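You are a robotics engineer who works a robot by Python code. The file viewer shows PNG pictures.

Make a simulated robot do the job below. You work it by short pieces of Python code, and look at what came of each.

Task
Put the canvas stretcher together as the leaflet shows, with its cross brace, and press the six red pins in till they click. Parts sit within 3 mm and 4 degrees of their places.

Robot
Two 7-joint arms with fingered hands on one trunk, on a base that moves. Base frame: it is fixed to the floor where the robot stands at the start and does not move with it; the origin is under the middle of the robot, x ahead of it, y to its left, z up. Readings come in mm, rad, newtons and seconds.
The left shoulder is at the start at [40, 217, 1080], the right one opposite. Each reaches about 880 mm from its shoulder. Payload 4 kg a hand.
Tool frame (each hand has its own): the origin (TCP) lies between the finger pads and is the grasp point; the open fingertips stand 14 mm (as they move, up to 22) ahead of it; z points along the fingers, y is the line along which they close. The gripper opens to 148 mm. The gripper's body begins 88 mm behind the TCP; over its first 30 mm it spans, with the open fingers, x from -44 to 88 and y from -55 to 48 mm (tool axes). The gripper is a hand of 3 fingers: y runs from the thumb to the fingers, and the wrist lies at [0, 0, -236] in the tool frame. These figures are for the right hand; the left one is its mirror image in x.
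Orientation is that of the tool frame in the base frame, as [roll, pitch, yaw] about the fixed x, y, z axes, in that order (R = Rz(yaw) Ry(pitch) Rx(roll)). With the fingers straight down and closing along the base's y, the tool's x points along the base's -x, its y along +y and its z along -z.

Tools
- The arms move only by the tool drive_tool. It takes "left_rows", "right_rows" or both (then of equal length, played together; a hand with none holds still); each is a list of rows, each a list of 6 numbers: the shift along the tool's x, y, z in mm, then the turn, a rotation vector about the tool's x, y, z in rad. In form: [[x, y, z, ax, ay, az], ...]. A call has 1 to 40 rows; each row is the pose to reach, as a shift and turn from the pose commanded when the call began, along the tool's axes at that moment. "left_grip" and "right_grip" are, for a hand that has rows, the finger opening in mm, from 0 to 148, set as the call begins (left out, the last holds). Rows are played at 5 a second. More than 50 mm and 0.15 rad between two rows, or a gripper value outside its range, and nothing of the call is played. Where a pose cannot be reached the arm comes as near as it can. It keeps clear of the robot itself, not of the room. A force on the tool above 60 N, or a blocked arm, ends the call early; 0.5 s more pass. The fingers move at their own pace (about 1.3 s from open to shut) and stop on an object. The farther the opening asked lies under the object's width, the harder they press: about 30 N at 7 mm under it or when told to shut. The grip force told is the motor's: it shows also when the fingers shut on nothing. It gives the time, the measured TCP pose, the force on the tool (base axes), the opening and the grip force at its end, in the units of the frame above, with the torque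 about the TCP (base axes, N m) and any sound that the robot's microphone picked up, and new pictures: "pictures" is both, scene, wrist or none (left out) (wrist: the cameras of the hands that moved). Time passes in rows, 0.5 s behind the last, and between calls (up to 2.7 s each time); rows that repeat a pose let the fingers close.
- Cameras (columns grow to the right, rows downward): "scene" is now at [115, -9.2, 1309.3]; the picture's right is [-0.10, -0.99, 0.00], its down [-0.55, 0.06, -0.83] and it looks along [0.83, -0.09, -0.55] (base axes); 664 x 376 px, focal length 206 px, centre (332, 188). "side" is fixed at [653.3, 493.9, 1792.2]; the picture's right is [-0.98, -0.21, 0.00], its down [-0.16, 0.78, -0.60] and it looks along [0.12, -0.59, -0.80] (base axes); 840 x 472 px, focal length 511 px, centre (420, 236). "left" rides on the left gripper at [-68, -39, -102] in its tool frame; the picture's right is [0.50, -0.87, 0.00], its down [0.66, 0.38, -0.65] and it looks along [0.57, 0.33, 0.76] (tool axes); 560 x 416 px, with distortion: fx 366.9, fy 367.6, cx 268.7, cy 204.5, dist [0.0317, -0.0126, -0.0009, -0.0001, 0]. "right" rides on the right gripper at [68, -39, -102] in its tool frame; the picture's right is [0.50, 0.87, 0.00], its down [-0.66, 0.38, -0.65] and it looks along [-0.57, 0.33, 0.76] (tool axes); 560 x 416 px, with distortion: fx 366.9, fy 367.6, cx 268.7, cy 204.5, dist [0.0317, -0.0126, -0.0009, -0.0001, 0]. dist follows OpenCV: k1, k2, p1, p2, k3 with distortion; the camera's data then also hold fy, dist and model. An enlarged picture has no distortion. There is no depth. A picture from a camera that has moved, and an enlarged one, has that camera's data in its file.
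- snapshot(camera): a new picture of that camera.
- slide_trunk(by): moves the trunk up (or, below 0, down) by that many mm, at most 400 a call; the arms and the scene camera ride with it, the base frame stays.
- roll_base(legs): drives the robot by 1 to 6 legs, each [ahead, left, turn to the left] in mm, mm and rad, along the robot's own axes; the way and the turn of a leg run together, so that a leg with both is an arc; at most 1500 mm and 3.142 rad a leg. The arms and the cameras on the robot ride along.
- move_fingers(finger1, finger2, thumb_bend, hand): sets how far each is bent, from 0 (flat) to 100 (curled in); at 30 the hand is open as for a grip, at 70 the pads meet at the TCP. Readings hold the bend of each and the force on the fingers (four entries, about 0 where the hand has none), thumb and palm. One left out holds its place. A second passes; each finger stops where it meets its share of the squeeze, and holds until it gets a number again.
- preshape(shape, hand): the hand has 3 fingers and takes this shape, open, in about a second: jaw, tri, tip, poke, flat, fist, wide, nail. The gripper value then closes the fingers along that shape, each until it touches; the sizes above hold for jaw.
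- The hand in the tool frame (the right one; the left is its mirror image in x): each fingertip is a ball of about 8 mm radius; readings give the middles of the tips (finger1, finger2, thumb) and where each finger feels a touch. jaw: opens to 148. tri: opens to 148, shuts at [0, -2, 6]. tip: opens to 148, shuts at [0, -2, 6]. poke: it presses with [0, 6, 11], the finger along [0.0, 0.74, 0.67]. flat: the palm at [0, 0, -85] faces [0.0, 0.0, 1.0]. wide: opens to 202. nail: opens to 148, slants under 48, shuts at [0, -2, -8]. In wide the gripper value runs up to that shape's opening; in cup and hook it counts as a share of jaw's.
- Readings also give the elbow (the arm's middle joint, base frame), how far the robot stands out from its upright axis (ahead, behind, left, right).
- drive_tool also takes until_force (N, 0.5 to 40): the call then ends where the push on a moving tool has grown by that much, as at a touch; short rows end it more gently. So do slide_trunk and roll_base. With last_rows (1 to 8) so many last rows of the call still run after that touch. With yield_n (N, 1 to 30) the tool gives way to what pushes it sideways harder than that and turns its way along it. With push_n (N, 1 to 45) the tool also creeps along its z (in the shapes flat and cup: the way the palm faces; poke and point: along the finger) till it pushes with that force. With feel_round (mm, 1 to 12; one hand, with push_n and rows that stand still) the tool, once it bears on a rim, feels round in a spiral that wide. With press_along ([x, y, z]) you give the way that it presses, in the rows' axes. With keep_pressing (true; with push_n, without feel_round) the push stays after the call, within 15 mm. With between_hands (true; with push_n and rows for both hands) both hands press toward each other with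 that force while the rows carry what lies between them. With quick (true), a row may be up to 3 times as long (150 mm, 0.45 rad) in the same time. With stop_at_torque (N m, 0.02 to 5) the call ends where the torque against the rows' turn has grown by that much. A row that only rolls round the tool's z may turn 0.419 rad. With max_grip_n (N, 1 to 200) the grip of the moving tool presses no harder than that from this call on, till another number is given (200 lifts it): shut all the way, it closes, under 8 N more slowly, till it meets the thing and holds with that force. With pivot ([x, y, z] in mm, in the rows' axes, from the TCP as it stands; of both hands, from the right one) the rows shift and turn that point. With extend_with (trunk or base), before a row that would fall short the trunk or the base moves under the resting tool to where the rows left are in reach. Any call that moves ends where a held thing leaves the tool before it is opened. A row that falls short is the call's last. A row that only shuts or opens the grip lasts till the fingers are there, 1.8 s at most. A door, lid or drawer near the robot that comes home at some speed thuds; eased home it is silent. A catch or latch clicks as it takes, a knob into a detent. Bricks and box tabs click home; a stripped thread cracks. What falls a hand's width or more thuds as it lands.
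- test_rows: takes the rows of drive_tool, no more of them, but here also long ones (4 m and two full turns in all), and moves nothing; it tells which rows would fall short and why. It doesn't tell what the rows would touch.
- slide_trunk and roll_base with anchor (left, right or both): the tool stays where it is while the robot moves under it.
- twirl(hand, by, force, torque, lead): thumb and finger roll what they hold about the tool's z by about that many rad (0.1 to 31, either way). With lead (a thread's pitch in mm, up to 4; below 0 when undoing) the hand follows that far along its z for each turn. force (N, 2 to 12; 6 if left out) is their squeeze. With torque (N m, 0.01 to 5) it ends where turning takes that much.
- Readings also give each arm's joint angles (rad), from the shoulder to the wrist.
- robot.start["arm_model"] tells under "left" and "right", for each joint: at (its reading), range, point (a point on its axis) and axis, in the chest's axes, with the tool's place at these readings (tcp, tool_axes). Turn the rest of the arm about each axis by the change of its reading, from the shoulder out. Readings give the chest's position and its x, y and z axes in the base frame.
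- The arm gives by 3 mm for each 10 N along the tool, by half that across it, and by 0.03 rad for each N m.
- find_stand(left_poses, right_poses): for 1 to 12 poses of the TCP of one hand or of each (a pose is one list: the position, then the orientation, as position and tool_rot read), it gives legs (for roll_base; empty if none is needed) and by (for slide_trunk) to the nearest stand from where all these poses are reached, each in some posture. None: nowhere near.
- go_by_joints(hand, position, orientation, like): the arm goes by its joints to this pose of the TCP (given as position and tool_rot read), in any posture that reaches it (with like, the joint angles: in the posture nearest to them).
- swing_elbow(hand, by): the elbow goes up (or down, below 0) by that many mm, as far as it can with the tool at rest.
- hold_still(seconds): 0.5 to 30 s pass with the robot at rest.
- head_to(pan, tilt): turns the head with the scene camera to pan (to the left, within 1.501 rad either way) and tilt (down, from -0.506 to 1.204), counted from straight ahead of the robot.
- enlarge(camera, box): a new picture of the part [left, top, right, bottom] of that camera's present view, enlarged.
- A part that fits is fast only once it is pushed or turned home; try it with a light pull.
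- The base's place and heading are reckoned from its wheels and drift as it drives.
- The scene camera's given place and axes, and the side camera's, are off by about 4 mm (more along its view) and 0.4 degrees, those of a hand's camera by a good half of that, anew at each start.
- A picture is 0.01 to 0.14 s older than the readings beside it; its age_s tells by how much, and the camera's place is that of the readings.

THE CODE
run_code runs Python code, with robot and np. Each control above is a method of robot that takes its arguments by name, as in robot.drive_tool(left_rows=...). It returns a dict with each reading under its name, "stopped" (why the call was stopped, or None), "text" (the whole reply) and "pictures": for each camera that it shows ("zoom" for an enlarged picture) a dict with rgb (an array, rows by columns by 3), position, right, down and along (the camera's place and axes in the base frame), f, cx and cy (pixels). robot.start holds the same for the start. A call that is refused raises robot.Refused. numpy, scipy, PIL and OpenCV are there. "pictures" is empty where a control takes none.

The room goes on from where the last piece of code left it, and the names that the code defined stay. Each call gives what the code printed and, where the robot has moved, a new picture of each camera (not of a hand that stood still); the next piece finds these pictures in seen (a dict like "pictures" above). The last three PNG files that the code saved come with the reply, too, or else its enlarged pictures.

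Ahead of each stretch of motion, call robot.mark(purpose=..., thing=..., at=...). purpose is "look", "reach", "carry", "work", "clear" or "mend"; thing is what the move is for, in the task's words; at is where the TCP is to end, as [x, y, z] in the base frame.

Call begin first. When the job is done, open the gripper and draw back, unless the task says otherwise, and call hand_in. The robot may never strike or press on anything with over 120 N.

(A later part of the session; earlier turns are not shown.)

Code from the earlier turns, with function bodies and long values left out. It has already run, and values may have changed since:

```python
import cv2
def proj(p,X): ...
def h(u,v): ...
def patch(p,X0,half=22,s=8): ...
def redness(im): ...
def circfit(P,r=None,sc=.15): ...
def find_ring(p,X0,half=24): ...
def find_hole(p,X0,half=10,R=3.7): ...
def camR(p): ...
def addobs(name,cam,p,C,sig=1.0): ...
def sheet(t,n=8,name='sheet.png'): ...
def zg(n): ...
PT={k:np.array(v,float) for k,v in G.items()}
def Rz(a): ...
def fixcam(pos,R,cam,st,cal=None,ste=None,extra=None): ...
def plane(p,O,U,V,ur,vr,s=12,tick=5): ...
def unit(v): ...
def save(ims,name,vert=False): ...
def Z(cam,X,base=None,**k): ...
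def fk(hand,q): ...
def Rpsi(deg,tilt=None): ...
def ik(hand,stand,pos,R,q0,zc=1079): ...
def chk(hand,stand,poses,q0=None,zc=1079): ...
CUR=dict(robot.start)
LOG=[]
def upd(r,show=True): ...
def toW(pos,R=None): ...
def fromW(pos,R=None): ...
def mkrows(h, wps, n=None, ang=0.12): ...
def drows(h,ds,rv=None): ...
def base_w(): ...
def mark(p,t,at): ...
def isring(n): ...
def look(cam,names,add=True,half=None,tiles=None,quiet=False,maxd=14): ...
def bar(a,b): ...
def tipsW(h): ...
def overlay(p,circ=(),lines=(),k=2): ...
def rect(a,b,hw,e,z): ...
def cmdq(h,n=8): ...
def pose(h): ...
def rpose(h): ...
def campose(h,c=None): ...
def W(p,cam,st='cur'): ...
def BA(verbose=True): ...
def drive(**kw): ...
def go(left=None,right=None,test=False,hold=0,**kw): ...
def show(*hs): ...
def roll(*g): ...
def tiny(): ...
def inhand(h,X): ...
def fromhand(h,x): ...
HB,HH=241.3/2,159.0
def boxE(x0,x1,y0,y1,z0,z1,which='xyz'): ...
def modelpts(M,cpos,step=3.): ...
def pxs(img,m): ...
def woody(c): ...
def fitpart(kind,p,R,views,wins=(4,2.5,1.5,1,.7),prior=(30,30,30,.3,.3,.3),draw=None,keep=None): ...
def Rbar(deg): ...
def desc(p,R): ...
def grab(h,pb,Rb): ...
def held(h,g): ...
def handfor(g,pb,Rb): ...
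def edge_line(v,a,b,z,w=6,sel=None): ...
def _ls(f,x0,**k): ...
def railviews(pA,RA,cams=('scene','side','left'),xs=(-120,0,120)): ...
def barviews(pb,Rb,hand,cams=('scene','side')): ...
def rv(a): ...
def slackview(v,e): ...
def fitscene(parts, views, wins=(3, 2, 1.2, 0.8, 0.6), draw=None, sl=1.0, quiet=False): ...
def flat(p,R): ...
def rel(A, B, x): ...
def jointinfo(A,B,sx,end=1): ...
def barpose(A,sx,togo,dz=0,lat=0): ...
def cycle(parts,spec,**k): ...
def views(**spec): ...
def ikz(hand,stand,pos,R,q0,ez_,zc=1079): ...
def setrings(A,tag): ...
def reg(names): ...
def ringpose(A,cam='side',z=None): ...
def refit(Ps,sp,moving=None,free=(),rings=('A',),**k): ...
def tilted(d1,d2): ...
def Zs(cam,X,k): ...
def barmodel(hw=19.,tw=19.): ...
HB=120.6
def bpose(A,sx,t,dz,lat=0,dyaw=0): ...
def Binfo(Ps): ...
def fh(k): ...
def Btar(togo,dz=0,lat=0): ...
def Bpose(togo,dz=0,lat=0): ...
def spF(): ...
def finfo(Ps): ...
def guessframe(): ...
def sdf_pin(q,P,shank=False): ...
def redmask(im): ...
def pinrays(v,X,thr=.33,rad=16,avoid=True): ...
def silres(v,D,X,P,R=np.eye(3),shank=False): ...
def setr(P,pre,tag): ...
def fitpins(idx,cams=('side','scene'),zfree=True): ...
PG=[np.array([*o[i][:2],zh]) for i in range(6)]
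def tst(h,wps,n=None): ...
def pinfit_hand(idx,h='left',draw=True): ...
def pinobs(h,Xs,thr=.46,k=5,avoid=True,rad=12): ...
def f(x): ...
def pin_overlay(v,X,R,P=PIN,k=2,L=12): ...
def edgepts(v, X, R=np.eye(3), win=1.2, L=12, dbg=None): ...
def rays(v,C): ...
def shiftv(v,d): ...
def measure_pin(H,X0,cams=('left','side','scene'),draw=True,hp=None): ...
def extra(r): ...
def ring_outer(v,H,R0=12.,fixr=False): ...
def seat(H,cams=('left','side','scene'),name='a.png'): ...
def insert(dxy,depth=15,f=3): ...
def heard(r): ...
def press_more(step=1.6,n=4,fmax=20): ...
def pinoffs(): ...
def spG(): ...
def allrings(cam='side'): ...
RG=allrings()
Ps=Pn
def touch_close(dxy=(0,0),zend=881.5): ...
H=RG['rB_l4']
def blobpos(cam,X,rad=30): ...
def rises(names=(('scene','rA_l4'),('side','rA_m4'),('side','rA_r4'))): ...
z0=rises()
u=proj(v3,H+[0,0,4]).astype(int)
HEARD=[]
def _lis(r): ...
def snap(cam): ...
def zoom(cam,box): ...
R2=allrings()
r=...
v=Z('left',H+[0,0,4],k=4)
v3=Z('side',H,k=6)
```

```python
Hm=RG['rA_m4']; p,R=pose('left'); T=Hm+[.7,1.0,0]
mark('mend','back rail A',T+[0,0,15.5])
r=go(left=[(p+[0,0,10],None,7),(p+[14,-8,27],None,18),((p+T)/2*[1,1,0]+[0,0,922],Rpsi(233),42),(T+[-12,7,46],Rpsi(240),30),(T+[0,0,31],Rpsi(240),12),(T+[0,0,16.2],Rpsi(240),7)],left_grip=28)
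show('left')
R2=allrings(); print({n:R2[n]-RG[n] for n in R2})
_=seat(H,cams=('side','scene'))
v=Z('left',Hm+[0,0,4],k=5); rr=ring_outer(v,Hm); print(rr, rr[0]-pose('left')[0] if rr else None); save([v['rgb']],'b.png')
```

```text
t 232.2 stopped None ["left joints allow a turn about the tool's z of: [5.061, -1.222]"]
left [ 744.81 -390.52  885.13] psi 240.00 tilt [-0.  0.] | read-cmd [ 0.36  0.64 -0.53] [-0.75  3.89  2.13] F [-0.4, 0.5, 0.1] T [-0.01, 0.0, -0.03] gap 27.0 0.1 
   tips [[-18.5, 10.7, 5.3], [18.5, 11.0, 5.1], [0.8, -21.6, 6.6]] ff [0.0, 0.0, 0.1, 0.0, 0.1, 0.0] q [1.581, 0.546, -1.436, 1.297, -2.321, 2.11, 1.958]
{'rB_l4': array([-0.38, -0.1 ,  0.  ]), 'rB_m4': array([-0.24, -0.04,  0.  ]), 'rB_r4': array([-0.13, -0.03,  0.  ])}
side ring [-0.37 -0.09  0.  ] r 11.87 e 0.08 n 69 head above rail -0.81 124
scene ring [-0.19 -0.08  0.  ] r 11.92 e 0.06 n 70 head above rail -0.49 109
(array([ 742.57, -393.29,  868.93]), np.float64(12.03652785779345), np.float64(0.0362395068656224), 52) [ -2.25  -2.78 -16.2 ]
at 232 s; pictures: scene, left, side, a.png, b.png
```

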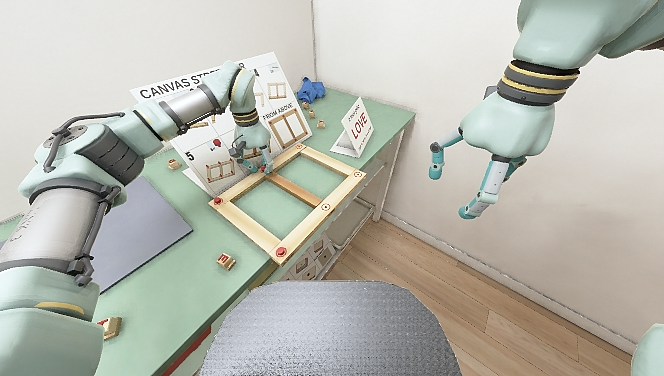

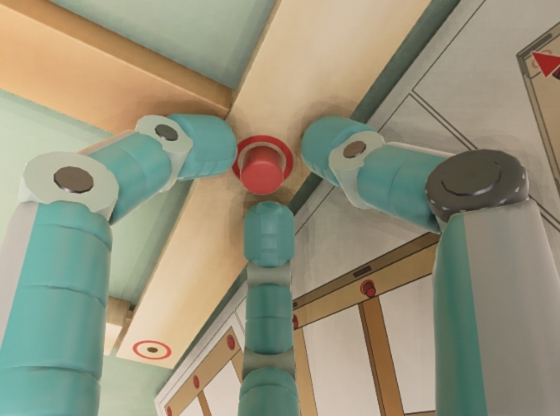

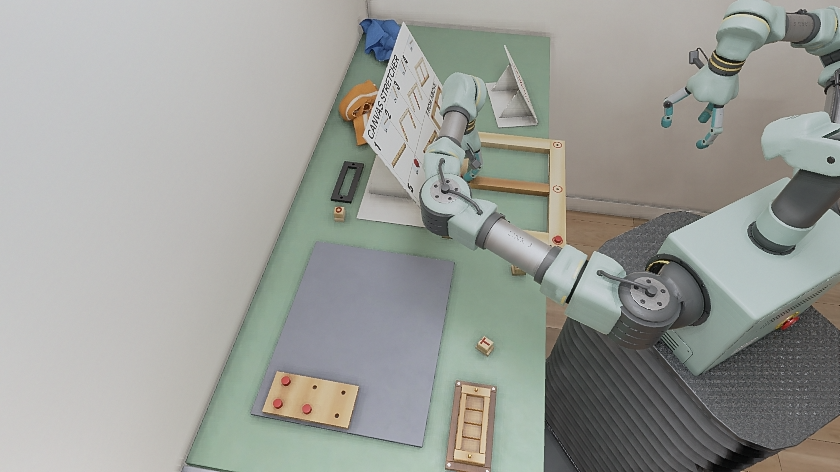

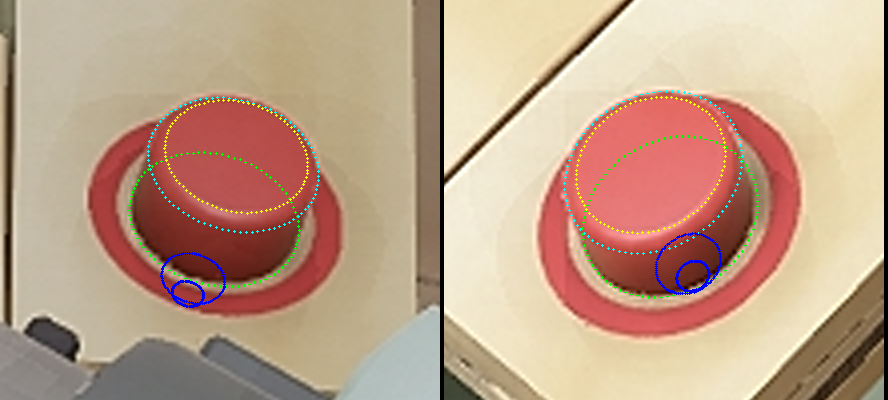

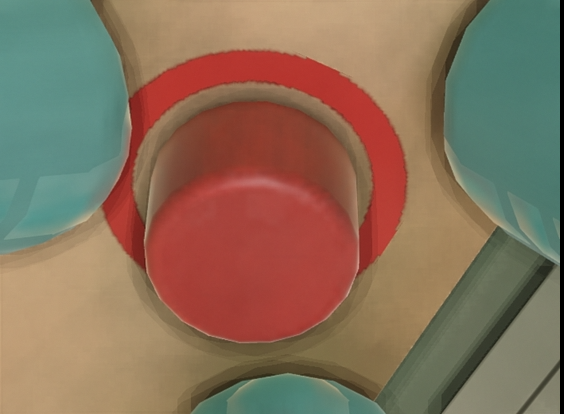

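```python
r=drive(left_rows=drows('left',[[-1.6,-1.5,-.4],[-3.2,-2.9,-.8]]),left_grip=0,max_grip_n=6)
show('left'); print(CUR['left_touch'])
R3=allrings('scene'); R2=allrings('side'); print('scene',{n:R3[n]-PT[n] for n in R3}); print('side',{n:R2[n]-PT[n] for n in R2})
v3=Z('scene',PT['rA_r4']-[40,-50,0],k=6); v4=Z('scene',PT['rB_m4']+[20,0,0],k=6); save([v3['rgb'],v4['rgb']],'a.png')
```

```text
t 233.4 stopped None ["left joints allow a turn about the tool's z of: [5.061, -1.222]"]
left [ 741.61 -393.42  884.33] psi 240.00 tilt [-0.  0.] | read-cmd [ 0.62  0.18 -1.23] [1.98 4.63 2.13] F [1.1, 0.6, 2.3] T [0.07, -0.05, 0.01] gap 11.0 6.3 
   tips [[-12.4, 5.8, 5.7], [13.4, 7.2, 5.6], [0.0, -14.7, 6.6]] ff [3.6, 4.1, 0.0, 0.0, 6.9, 0.0] q [1.578, 0.538, -1.435, 1.295, -2.323, 2.108, 1.963]
[[-6.8, 4.4, 6.4], [8.3, 3.9, 6.3], [1.1, -9.9, 9.1]]
scene {'rA_l4': array([-0.13,  0.67,  0.  ]), 'rA_r4': array([3.09, 0.8 , 0.  ]), 'rB_l4': array([-0.22, -0.19,  0.  ]), 'rB_m4': array([-0.15, -0.24,  0.  ]), 'rB_r4': array([-0.07, -0.2 ,  0.  ])}
side {'rB_l4': array([-0.42, -0.13,  0.  ]), 'rB_m4': array([-0.31, -0.05,  0.  ]), 'rB_r4': array([-0.24, -0.06,  0.  ])}
at 233 s; pictures: scene, left, side, a.png
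```

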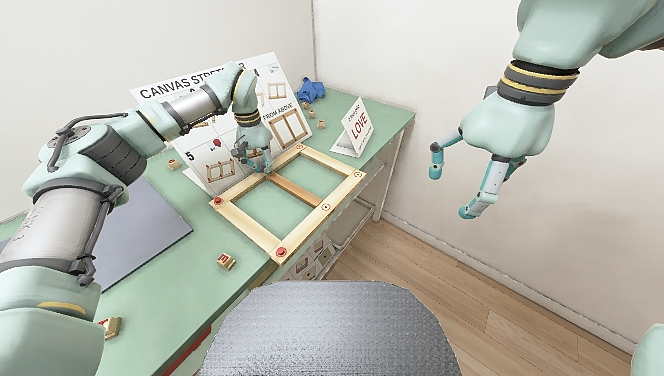

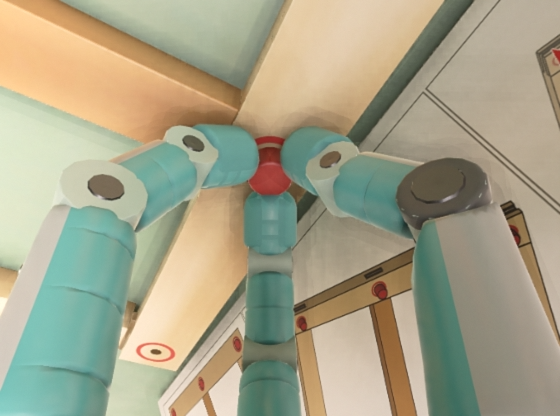

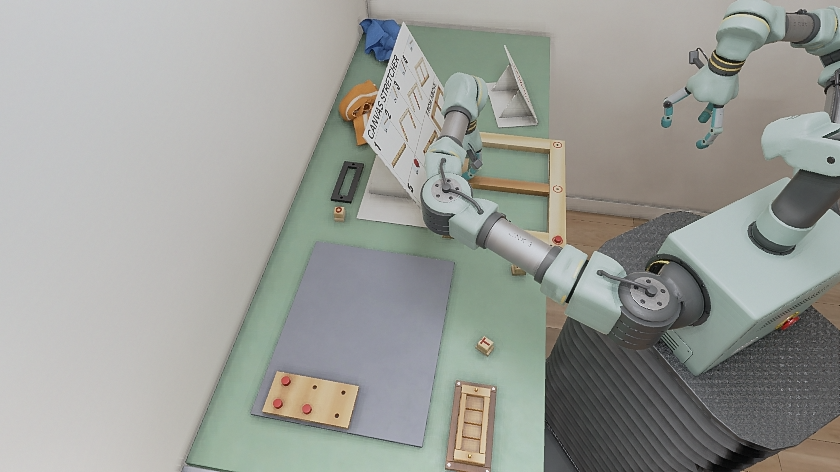

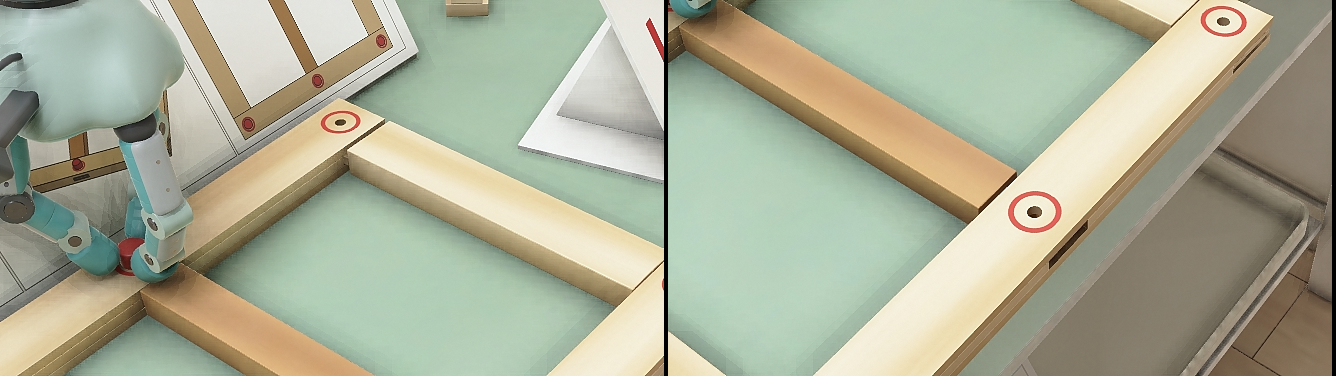

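```python
r=drive(left_rows=drows('left',[[-.8,-.1,1.1],[-1.9,-.3,1.3]]))
show('left'); print(CUR['left_touch'])
R3=allrings('scene'); R2=allrings('side'); print('scene',{n:R3[n]-PT[n] for n in R3}); print('side',{n:R2[n]-PT[n] for n in R2})
v3=Z('scene',PT['rA_r4']-[40,-50,0],k=6); v4=Z('scene',PT['rB_m4']+[20,0,0],k=6); save([v3['rgb'],v4['rgb']],'a.png')
```

```text
t 234.0 stopped None ["left joints allow a turn about the tool's z of: [5.061, -1.222]"]
left [ 739.71 -393.72  885.63] psi 240.00 tilt [-0.  0.] | read-cmd [ 0.7   1.44 -1.83] [1.98 4.63 2.13] F [-0.1, -0.5, -1.5] T [-0.01, -0.04, 0.0] gap 11.2 5.9 
   tips [[-12.4, 5.8, 5.7], [11.8, 7.0, 6.1], [-0.2, -13.4, 5.8]] ff [4.6, 6.1, 0.0, 0.0, 5.7, 0.0] q [1.578, 0.536, -1.435, 1.299, -2.323, 2.11, 1.967]
[[-6.3, 4.4, 6.4], [7.2, 4.2, 6.2], [0.5, -7.2, 6.3]]
scene {'rA_l4': array([-0.04, -0.06,  0.  ]), 'rA_r4': array([ 0.56, -0.3 ,  0.  ]), 'rB_l4': array([-0.36, -0.11,  0.  ]), 'rB_m4': array([-0.62, -0.16,  0.  ]), 'rB_r4': array([-0.85, -0.14,  0.  ])}
side {'rB_l4': array([-0.51, -0.09,  0.  ]), 'rB_m4': array([-0.7 , -0.06,  0.  ]), 'rB_r4': array([-0.94, -0.07,  0.  ])}
at 234 s; pictures: scene, side, a.png
```

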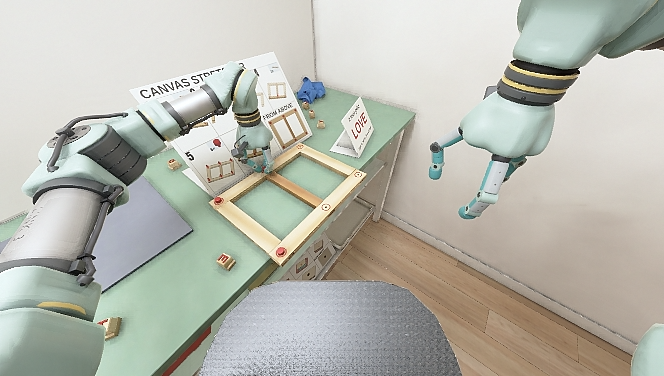

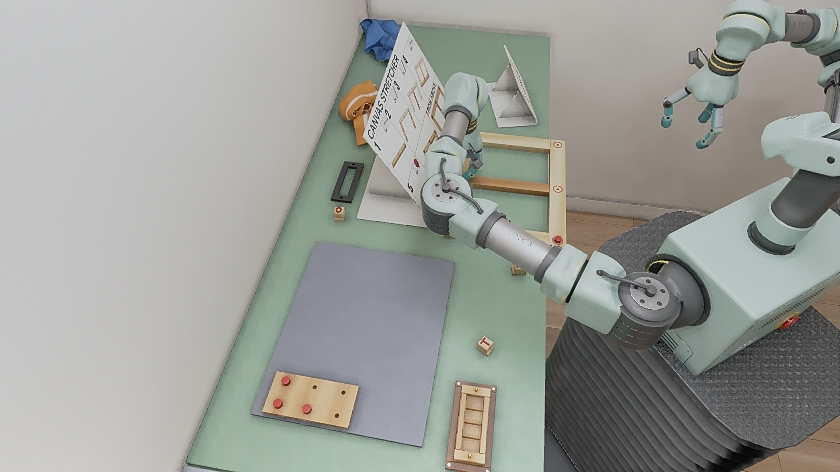

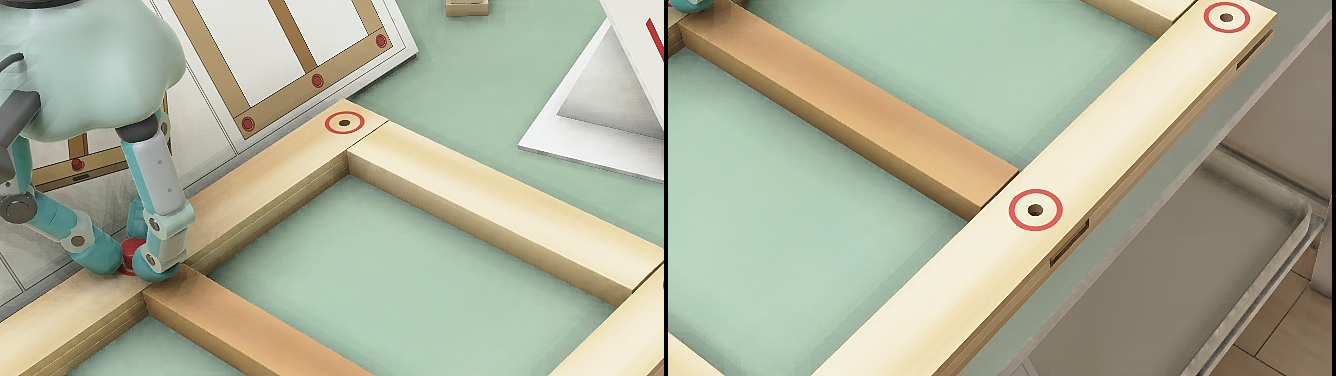

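```python
mark('work','red pin',PT['rA_m4']+[0,0,23])
r=drive(left_rows=drows('left',[[.3,0,z] for z in (0,3,8,12)]),left_grip=20)
def tip_press(zend=887.2,dxy=(0,0)):
    p=pose('left')[0]; zs=[p[2]-.5]+list(np.linspace(p[2]-.5,zend,6)[1:])
    r=drive(left_rows=drows('left',[[*dxy,z-p[2]] for z in zs]),left_grip=0,max_grip_n=20)
    print(pose('left')[0],rpose('left')[0][2],CUR['left_ft_force'],CUR['left_finger_gap'],heard(r)); return r
r=tip_press(887.0,(.5,0))
R3=allrings('scene'); print('scene',{n:R3[n]-PT[n] for n in R3})
v=Z('left',PT['rA_m4']+[0,0,4],k=4); save([v['rgb']],'a.png')
```

```text
t 235.9 stopped None ["left joints allow a turn about the tool's z of: [5.061, -1.222]"]
t 238.1 stopped None ["left joints allow a turn about the tool's z of: [5.061, -1.222]"]
[ 740.51 -393.72  887.  ] 892.0 [0.7, -1.4, 11.0] 0.0 []
scene {'rA_l4': array([-0.36,  0.02,  0.  ]), 'rA_m4': array([-0.02, -0.08,  0.  ]), 'rA_r4': array([ 0.17, -0.06,  0.  ]), 'rB_l4': array([-0.37, -0.13,  0.  ]), 'rB_m4': array([-0.57, -0.21,  0.  ]), 'rB_r4': array([-0.8 , -0.24,  0.  ])}
at 238 s; pictures: scene, left, side, a.png
```

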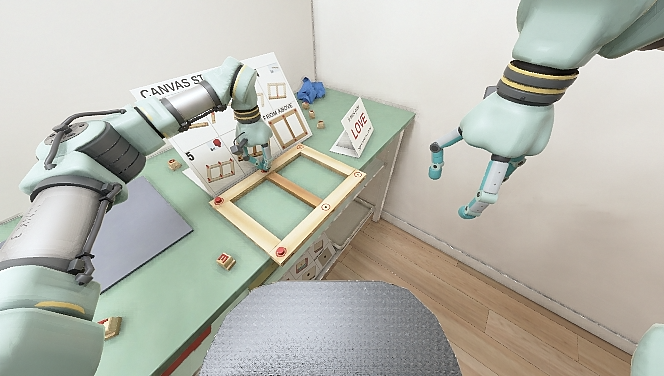

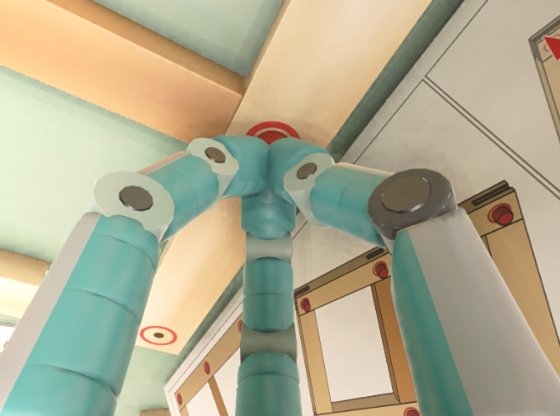

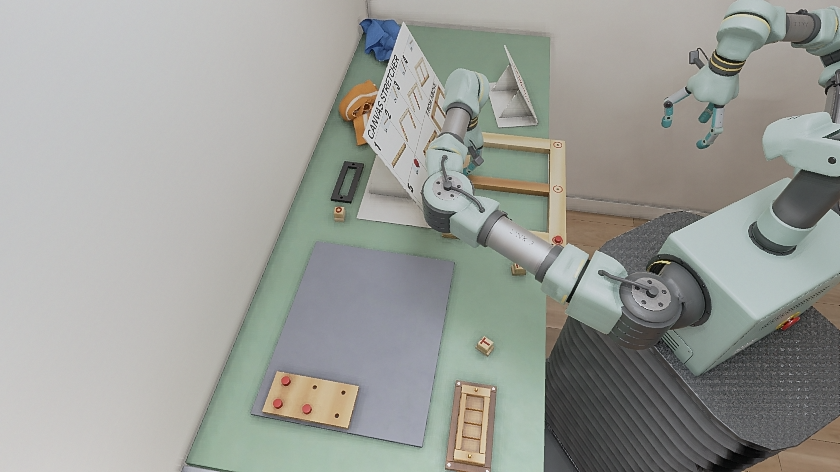

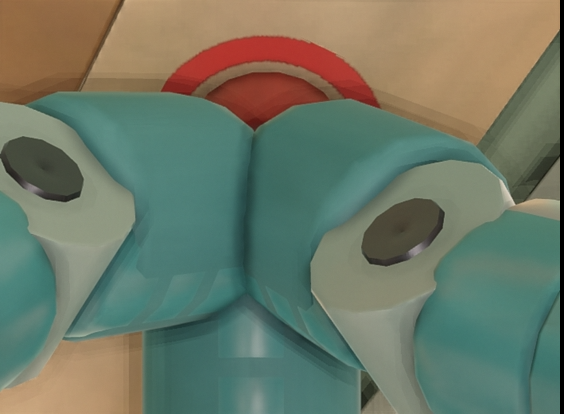

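```python
p,R=pose('left'); T=PT['rA_l4']+[-1.0,1.0,0]
mark('work','red pin',T+[0,0,23])
r=go(left=[(p+[0,0,11],None,6),(p+[-1,14,23],None,16),((p+T)/2*[1,1,0]+[0,0,915],Rpsi(240),40),(T+[0,-12,41],Rpsi(240),28),(T+[0,0,29],Rpsi(240),8),(T+[0,0,24],Rpsi(240),3.5),(T+[0,0,18.1],Rpsi(240),2.5)])
show('left'); print(heard(r))
_=seat(PT['rA_m4'],cams=('scene','side'))
v=Z('left',PT['rA_l4']+[0,0,4],k=4); save([v['rgb']],'b.png')
```

```text
t 241.2 stopped None ["left joints allow a turn about the tool's z of: [5.236, -1.222]"]
left [ 734.03 -233.39  887.03] psi 240.00 tilt [0. 0.] | read-cmd [1.35 1.35 4.87] [-3.48  3.16  3.13] F [0.2, 1.0, 10.8] T [-0.02, 0.03, 0.03] gap 0.0 19.8 
   tips [[-5.0, 2.8, 6.1], [5.2, 3.1, 5.9], [0.1, -6.0, 5.9]] ff [0.0, 0.1, 0.0, 0.0, 0.0, 0.0] q [1.557, 0.977, -1.382, 1.871, -2.274, 2.155, 2.079]
[]
scene ring [-0.11  0.04  0.  ] r 11.81 e 0.12 n 69 head above rail -0.65 122
side no ring
at 241 s; pictures: scene, left, side, a.png, b.png
```

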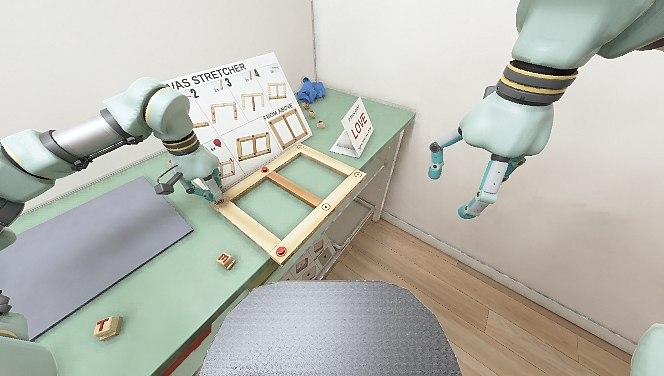

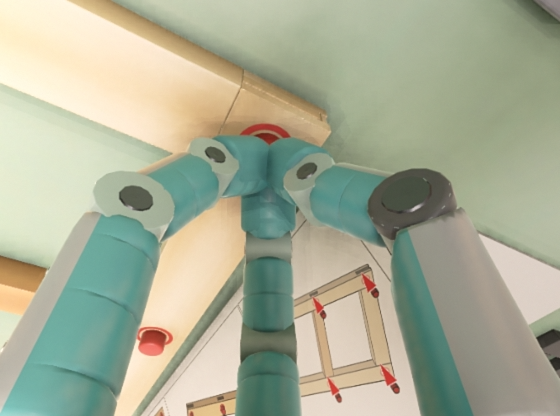

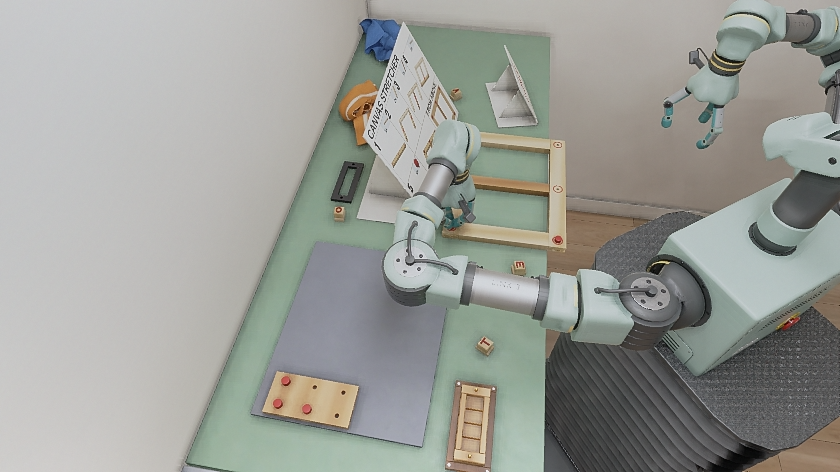

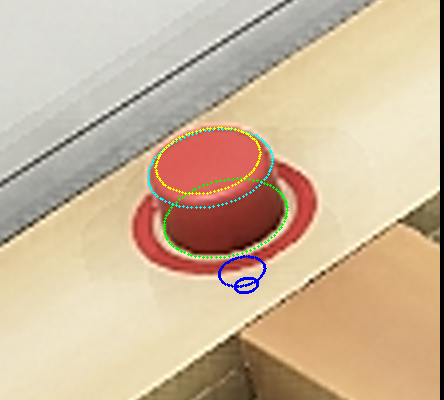

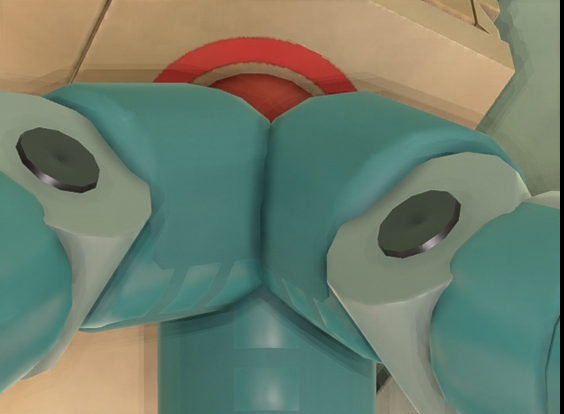

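```python
left_pins=[2,4,5]
fp=fitpins(left_pins,cams=('side',),zfree=False); print({i:fp[i]-PG[i] for i in fp})
i=2; G=PG[i]+[-1.0,.6,0]; p,R=pose('left')
mark('reach','red pin',G+[0,0,15])
r=go(left=[(p+[0,0,12],None,6),(p+[1,18,30],None,20),((760,-95,936),Rpsi(240),45),((842,90,940),Rpsi(240),45),(G+[-7,-15,52],Rpsi(240),40),(G+[0,0,40],Rpsi(240),16),(G+[0,0,34],Rpsi(240),8)])
show('left'); po=pinoffs()
_=seat(PT['rA_l4'],cams=('side','scene'))
RG=allrings(); print({n:RG[n]-PT[n] for n in RG})
P0={k:(p.copy(),R.copy()) for k,(p,R) in Ps.items()}
for k in 'AB':
    a=RG['r%s_l4'%k]-RG['r%s_r4'%k]; P0[k]=(sum(RG['r%s_%s4'%(k,s)] for s in 'lmr')/3-[0,0,8.9],Rz(np.arctan2(a[1],a[0])))
for k,sx in(('L',HH),('M',0),('R',-HH)):
    a_=P0['A'][0]+P0['A'][1][:,0]*sx; b_=P0['B'][0]+P0['B'][1][:,0]*sx; d=a_-b_; P0[k]=((a_+b_)/2,Rz(np.arctan2(d[1],d[0])))
Ps=refit(P0,spG(),rings=(),sl=2,quiet=True); finfo(Ps); print(HB)
```

```text
{2: array([-0.02, -0.08, -0.  ]), 4: array([-0.06, -0.07,  0.  ]), 5: array([-0.08, -0.02,  0.  ])}
t 246.2 stopped None ["left joints allow a turn about the tool's z of: [3.665, -2.618]"]
left [915.9  235.29 904.22] psi 240.00 tilt [0. 0.] | read-cmd [ 0.61 -0.51 -1.12] [1.61 5.99 2.13] F [-0.6, -0.5, -0.2] T [-0.03, -0.02, -0.02] gap 0.0 19.8 
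   tips [[-5.0, 2.8, 6.1], [5.2, 3.1, 5.9], [0.1, -6.0, 5.9]] ff [0.0, 0.1, 0.0, 0.0, 0.0, 0.0] q [1.529, 1.765, -1.321, 1.241, -2.417, 2.217, 0.614]
2 [-2.53 -0.76] rel TCP [-1.53 -1.36] 0.25050405748115073
5 [-2.03 -1.32] rel TCP [ 54.95 -43.56] 0.06926579832387039
side ring [-0.57  0.05  0.  ] r 11.88 e 0.07 n 70 head above rail -0.77 114
scene ring [-0.3   0.09  0.  ] r 11.84 e 0.10 n 70 head above rail -0.53 123
{'rA_l4': array([-0.58,  0.06,  0.  ]), 'rA_m4': array([-0.33,  0.06,  0.  ]), 'rA_r4': array([-0.13,  0.15,  0.  ]), 'rB_l4': array([-0.56, -0.07,  0.  ]), 'rB_m4': array([-0.75, -0.06,  0.  ]), 'rB_r4': array([-1.  , -0.08,  0.  ])}
  L front: along -0.28  to go 0.12  tenon above slot -0.16 (tip -0.14)
  M front: along -0.54  to go 0.37  tenon above slot -0.17 (tip -0.14)
  R front: along 0.63  to go 1.56  tenon above slot 0.31 (tip 0.33)
  B in A [  0.56 241.99  -0.33] yaw -0.14
  joint: along rail 0.46  to go 0.27  height -0.30 | square err 0.04 deg, roll -0.06, pitch 0.04
  joint: along rail 0.37  to go 0.42  height -0.43 | square err 0.08 deg, roll -0.07, pitch 0.02
  joint: along rail 0.56  to go -0.37  height 0.09 | square err -0.15 deg, roll -0.23, pitch 0.03
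120.6
at 246 s; pictures: scene, left, side, a.png
```

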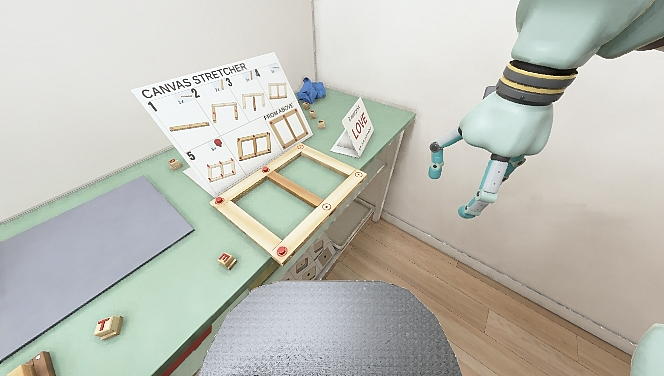

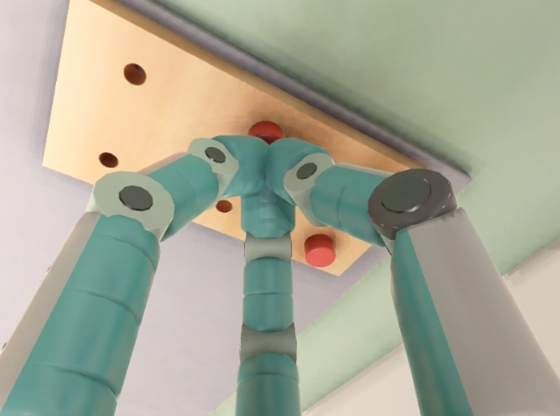

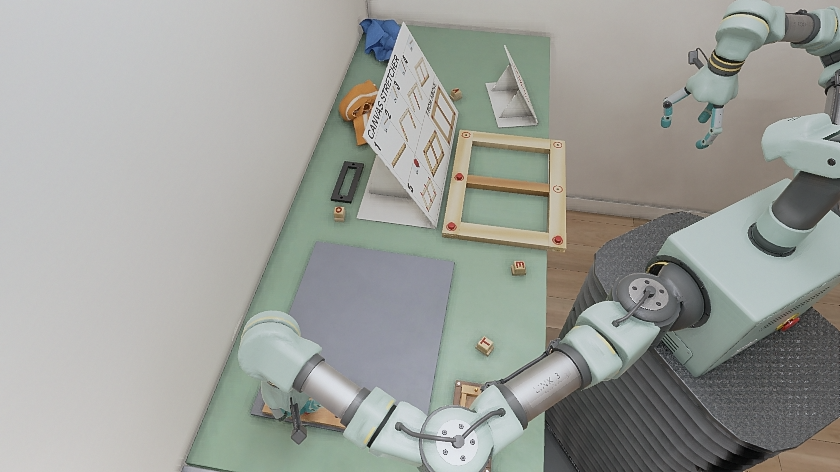

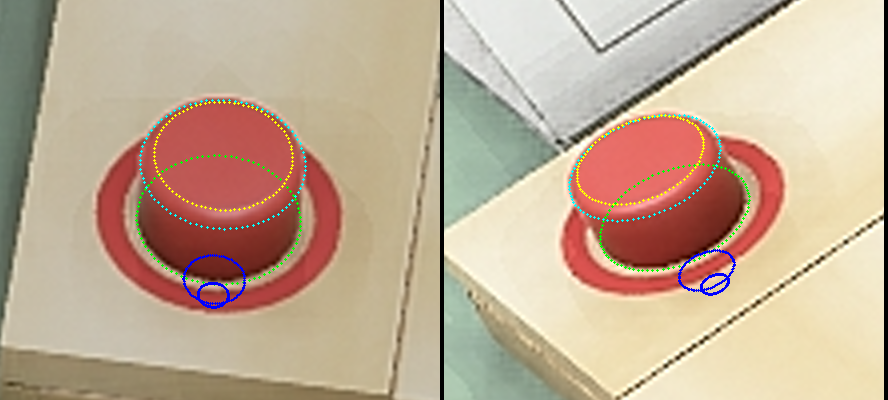

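```python
def pick(dxy=(0,0)):
    p,R=pose('left'); zs=[p[2]-.5,p[2]-3.5,p[2]-8,892,889.5,888,886.6,885.2,883.8,882.4,881.2]
    r=drive(left_rows=drows('left',[[*(np.array(dxy)*min(1,(k+1)/3)),z-p[2]] for k,z in enumerate(zs)]),until_force=1.8,left_grip=30)
    show('left')
    if not r['stopped'] or pose('left')[0][2]>888: return False
    po=pinoffs(); d=np.clip(po[i]-[-1.0,-.7],-2,2)*.6 if i in po else np.zeros(2)
    if np.linalg.norm(d)<.5: d=d*0
    print('shift',d)
    r=drive(left_rows=drows('left',[[*d,-.2]]),left_grip=0,max_grip_n=6)
    show('left'); print(CUR['left_touch']); return True
ok=pick((-.3,-.4)); print(ok)
v=Z('left',PG[i]+[0,0,5],k=4); save([v['rgb']],'a.png')
```

```text
t 249.5 stopped stopped in row 11 (left hand): the force on the tool changed by as much as was asked; the commanded pose now lies on the row's line, as far along as the tool got ["left joints allow a turn about the tool's z of: [3.84, -2.443]", "stopped in row 11 (left hand): the force on the tool changed by as much as was asked; the commanded pose now lies on the row's line, as far along as the tool got"]
left [915.69 235.03 884.36] psi 240.14 tilt [-0.85  0.34] | read-cmd [-0.56 -1.17 -0.66] [ 0.4   5.65 -0.36] F [0.1, 0.2, 1.3] T [0.01, 0.0, 0.02] gap 29.7 0.0 
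   tips [[-19.0, 12.2, 6.2], [19.4, 11.3, 6.4], [0.1, -23.1, 5.8]] ff [0.7, 0.8, 0.0, 0.1, 0.1, 0.0] q [1.55, 1.775, -1.403, 1.26, -2.34, 2.122, 0.682]
2 [-2.26  0.77] rel TCP [-1.06  0.44] 0.3373610957956506
4 [-2.26  0.76] rel TCP [53.85  1.76] 0.4286509605187212
5 [-2.13  0.7 ] rel TCP [ 55.05 -41.27] 0.11300252207083714
shift [-0.04  0.68]
t 251.0 stopped None ["left joints allow a turn about the tool's z of: [3.84, -2.443]"]
left [915.65 235.71 884.16] psi 240.14 tilt [-0.85  0.34] | read-cmd [-0.14 -1.34 -0.86] [ 1.27  5.15 -0.36] F [0.9, 0.2, 0.6] T [-0.01, 0.0, 0.0] gap 13.4 6.1 
   tips [[-10.7, 5.3, 5.5], [11.8, 7.2, 5.8], [0.5, -12.7, 4.7]] ff [6.0, 6.3, 0.1, 0.0, 5.4, 0.0] q [1.548, 1.775, -1.403, 1.257, -2.339, 2.121, 0.679]
[[-6.7, 5.4, 5.5], [7.8, 4.1, 6.5], [1.5, -9.1, 4.5]]
True
at 251 s; pictures: scene, left, side, a.png
```

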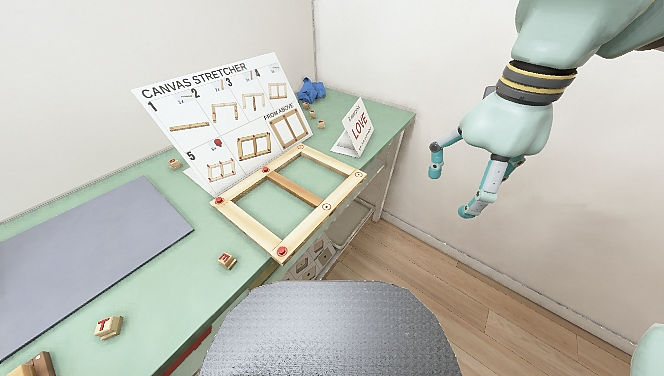

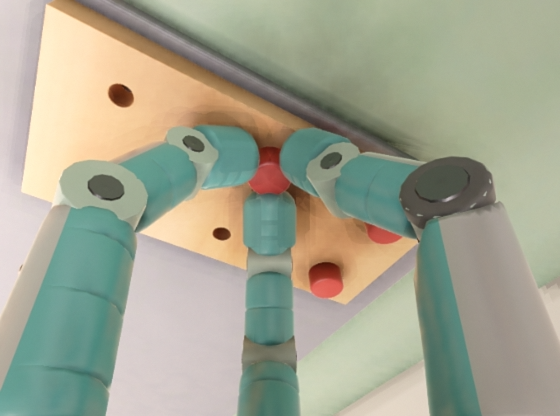

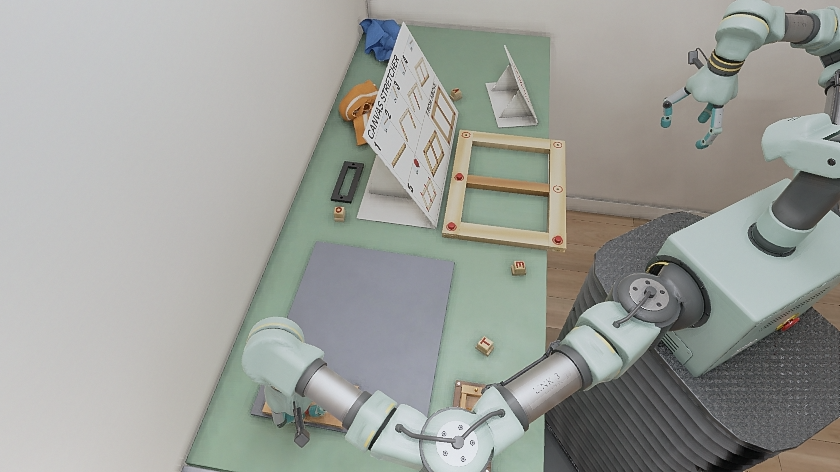

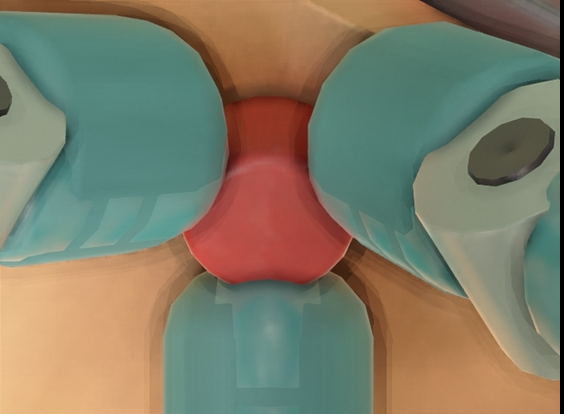

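```python
H=RG['rB_m4']; p,R=pose('left')
mark('carry','red pin',H+[0,0,15])
T=H+[.3,1.0,0]
wp=[(p+[0,0,17],None,7),(p+[-5,-8,40],Rpsi(240),18),((815,70,942),Rpsi(238),44),((665,-160,944),Rpsi(230),46),(T+[12,17,56],Rpsi(225),38),(T+[0,0,39],Rpsi(225),12),(T+[0,0,30.5],Rpsi(225),6)]
r=go(left=wp)
show('left'); print(CUR['left_touch'],CUR['left_elbow'])
X1,VV=measure_pin(H,H+[0,0,16.5])
v=Z('left',H,k=5); save([v['rgb']],'b.png')
```

```text
t 258.3 stopped None ["left joints allow a turn about the tool's z of: [5.585, -0.873]"]
left [ 500.58 -402.98  899.25] psi 225.00 tilt [-0.  0.] | read-cmd [-0.81  0.5   1.65] [ 0.3   3.95 -6.07] F [0.1, -0.2, 0.7] T [0.0, -0.02, -0.02] gap 12.2 6.1 
   tips [[-10.8, 7.0, 6.0], [11.8, 7.2, 5.8], [-0.1, -13.5, 5.7]] ff [5.2, 6.2, 0.0, 0.1, 5.1, 0.1] q [1.508, 0.265, -1.295, 1.798, -2.426, 2.318, 2.332]
[[-6.3, 4.7, 5.6], [7.3, 3.7, 6.8], [0.9, -7.2, 6.3]] [689.9, -203.8, 1066.2]
left ring (array([ 500.65, -405.12,  868.75]), np.float64(10.58095995438797), np.float64(0.019651803609830765), 39) hole (array([ 500.64, -404.85,  868.75]), np.float64(3.4104146115509786), np.float64(0.05269954231772345), 72)
side ring (array([ 500.28, -403.99,  868.75]), np.float64(10.650139444856906), np.float64(0.011108298452167986), 68) hole None
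scene ring (array([ 500.38, -404.06,  868.75]), np.float64(10.64097377026469), np.float64(0.016530893260645385), 47) hole None
('left', 'side') [40, 28] [-0.38  1.54 16.98] 0.14631472469469053
('left', 'scene') [40, 23] [-0.39  1.63 16.93] 0.13383385553049157
('left', 'side', 'scene') [40, 28, 23] [-0.38  1.53 16.96] 0.15639652253907996
at 258 s; pictures: scene, left, side, a.png, b.png
```

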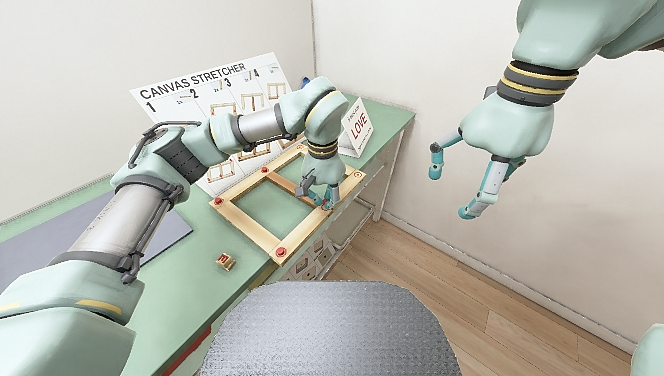

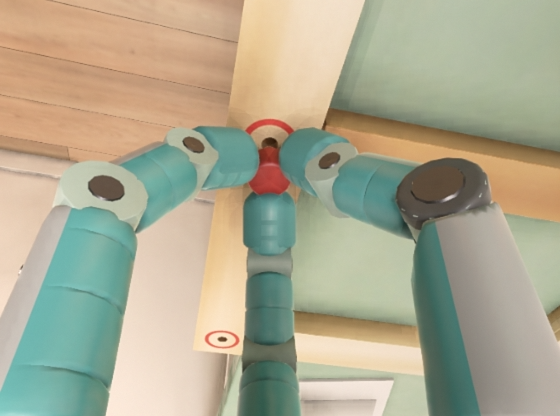

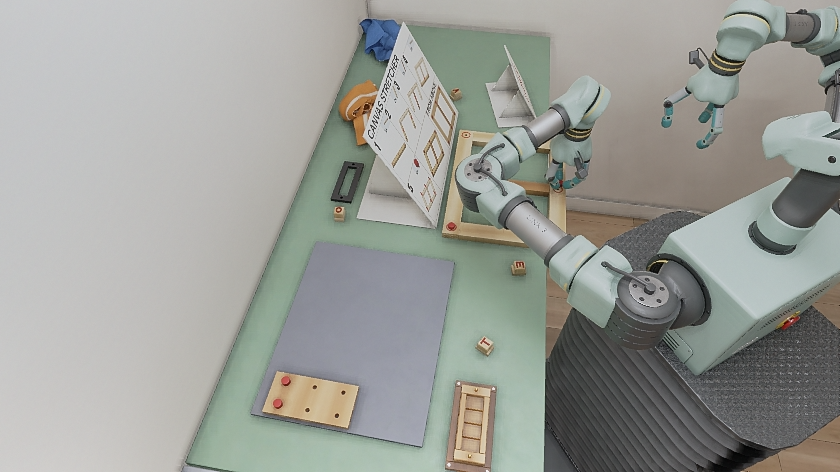

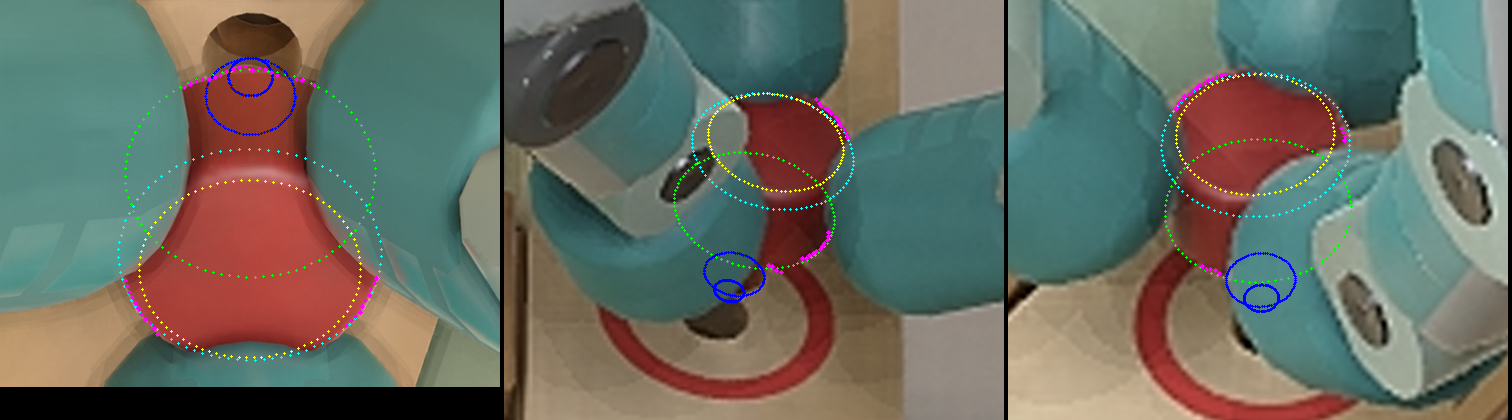

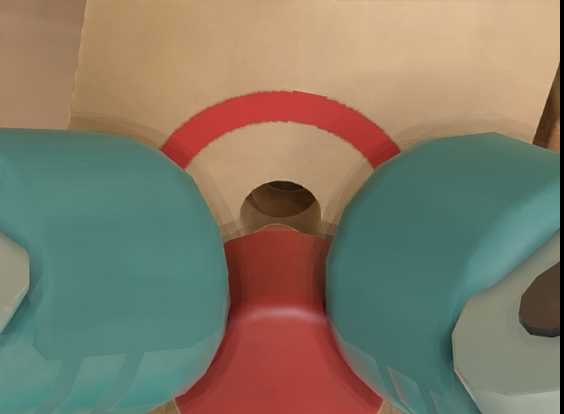

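```python
zs=[1,2.8,4.5,6,7.5,9,10.5,12,13.4,14.8,16.2,17.6,19,20.4]
xs=[.5,.6,.6,.6,.7,.9,1.1,1.2,1.2,1.2,1.2,1.2,1.2,1.2]
r=drive(left_rows=drows('left',[[x,-1.15 if k else -.8,-z] for k,(x,z) in enumerate(zip(xs,zs))]),until_force=7)
show('left'); print(CUR['left_touch'])
R2=allrings(); print({n:R2[n]-RG[n] for n in R2})
v=Z('left',H+[0,0,4],k=4); v3=Z('side',H,k=6); save([v['rgb'],v3['rgb']],'a.png')
```

```text
t 261.7 stopped stopped in row 14 (left hand): the force on the tool changed by as much as was asked; the commanded pose now lies on the row's line, as far along as the tool got ["left joints allow a turn about the tool's z of: [5.585, -0.873]", "stopped in row 14 (left hand): the force on the tool changed by as much as was asked; the commanded pose now lies on the row's line, as far along as the tool got"]
left [ 500.24 -403.37  885.56] psi 224.97 tilt [-0.56  1.28] | read-cmd [ 0.66 -0.38  1.24] [-0.98  3.4  -3.47] F [-0.4, 0.6, 2.3] T [-0.01, -0.03, 0.02] gap 12.2 5.9 
   tips [[-12.8, 7.3, 6.2], [11.8, 7.9, 5.4], [-0.1, -13.5, 5.7]] ff [5.3, 5.8, 0.1, 0.1, 5.6, 0.0] q [1.484, 0.267, -1.307, 1.799, -2.44, 2.297, 2.337]
[[-5.7, 4.7, 5.7], [7.7, 4.6, 5.9], [1.1, -7.3, 5.1]]
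{'rA_l4': array([-0.  ,  0.01,  0.  ]), 'rA_r4': array([-0., -0.,  0.])}
at 262 s; pictures: scene, left, side, a.png
```

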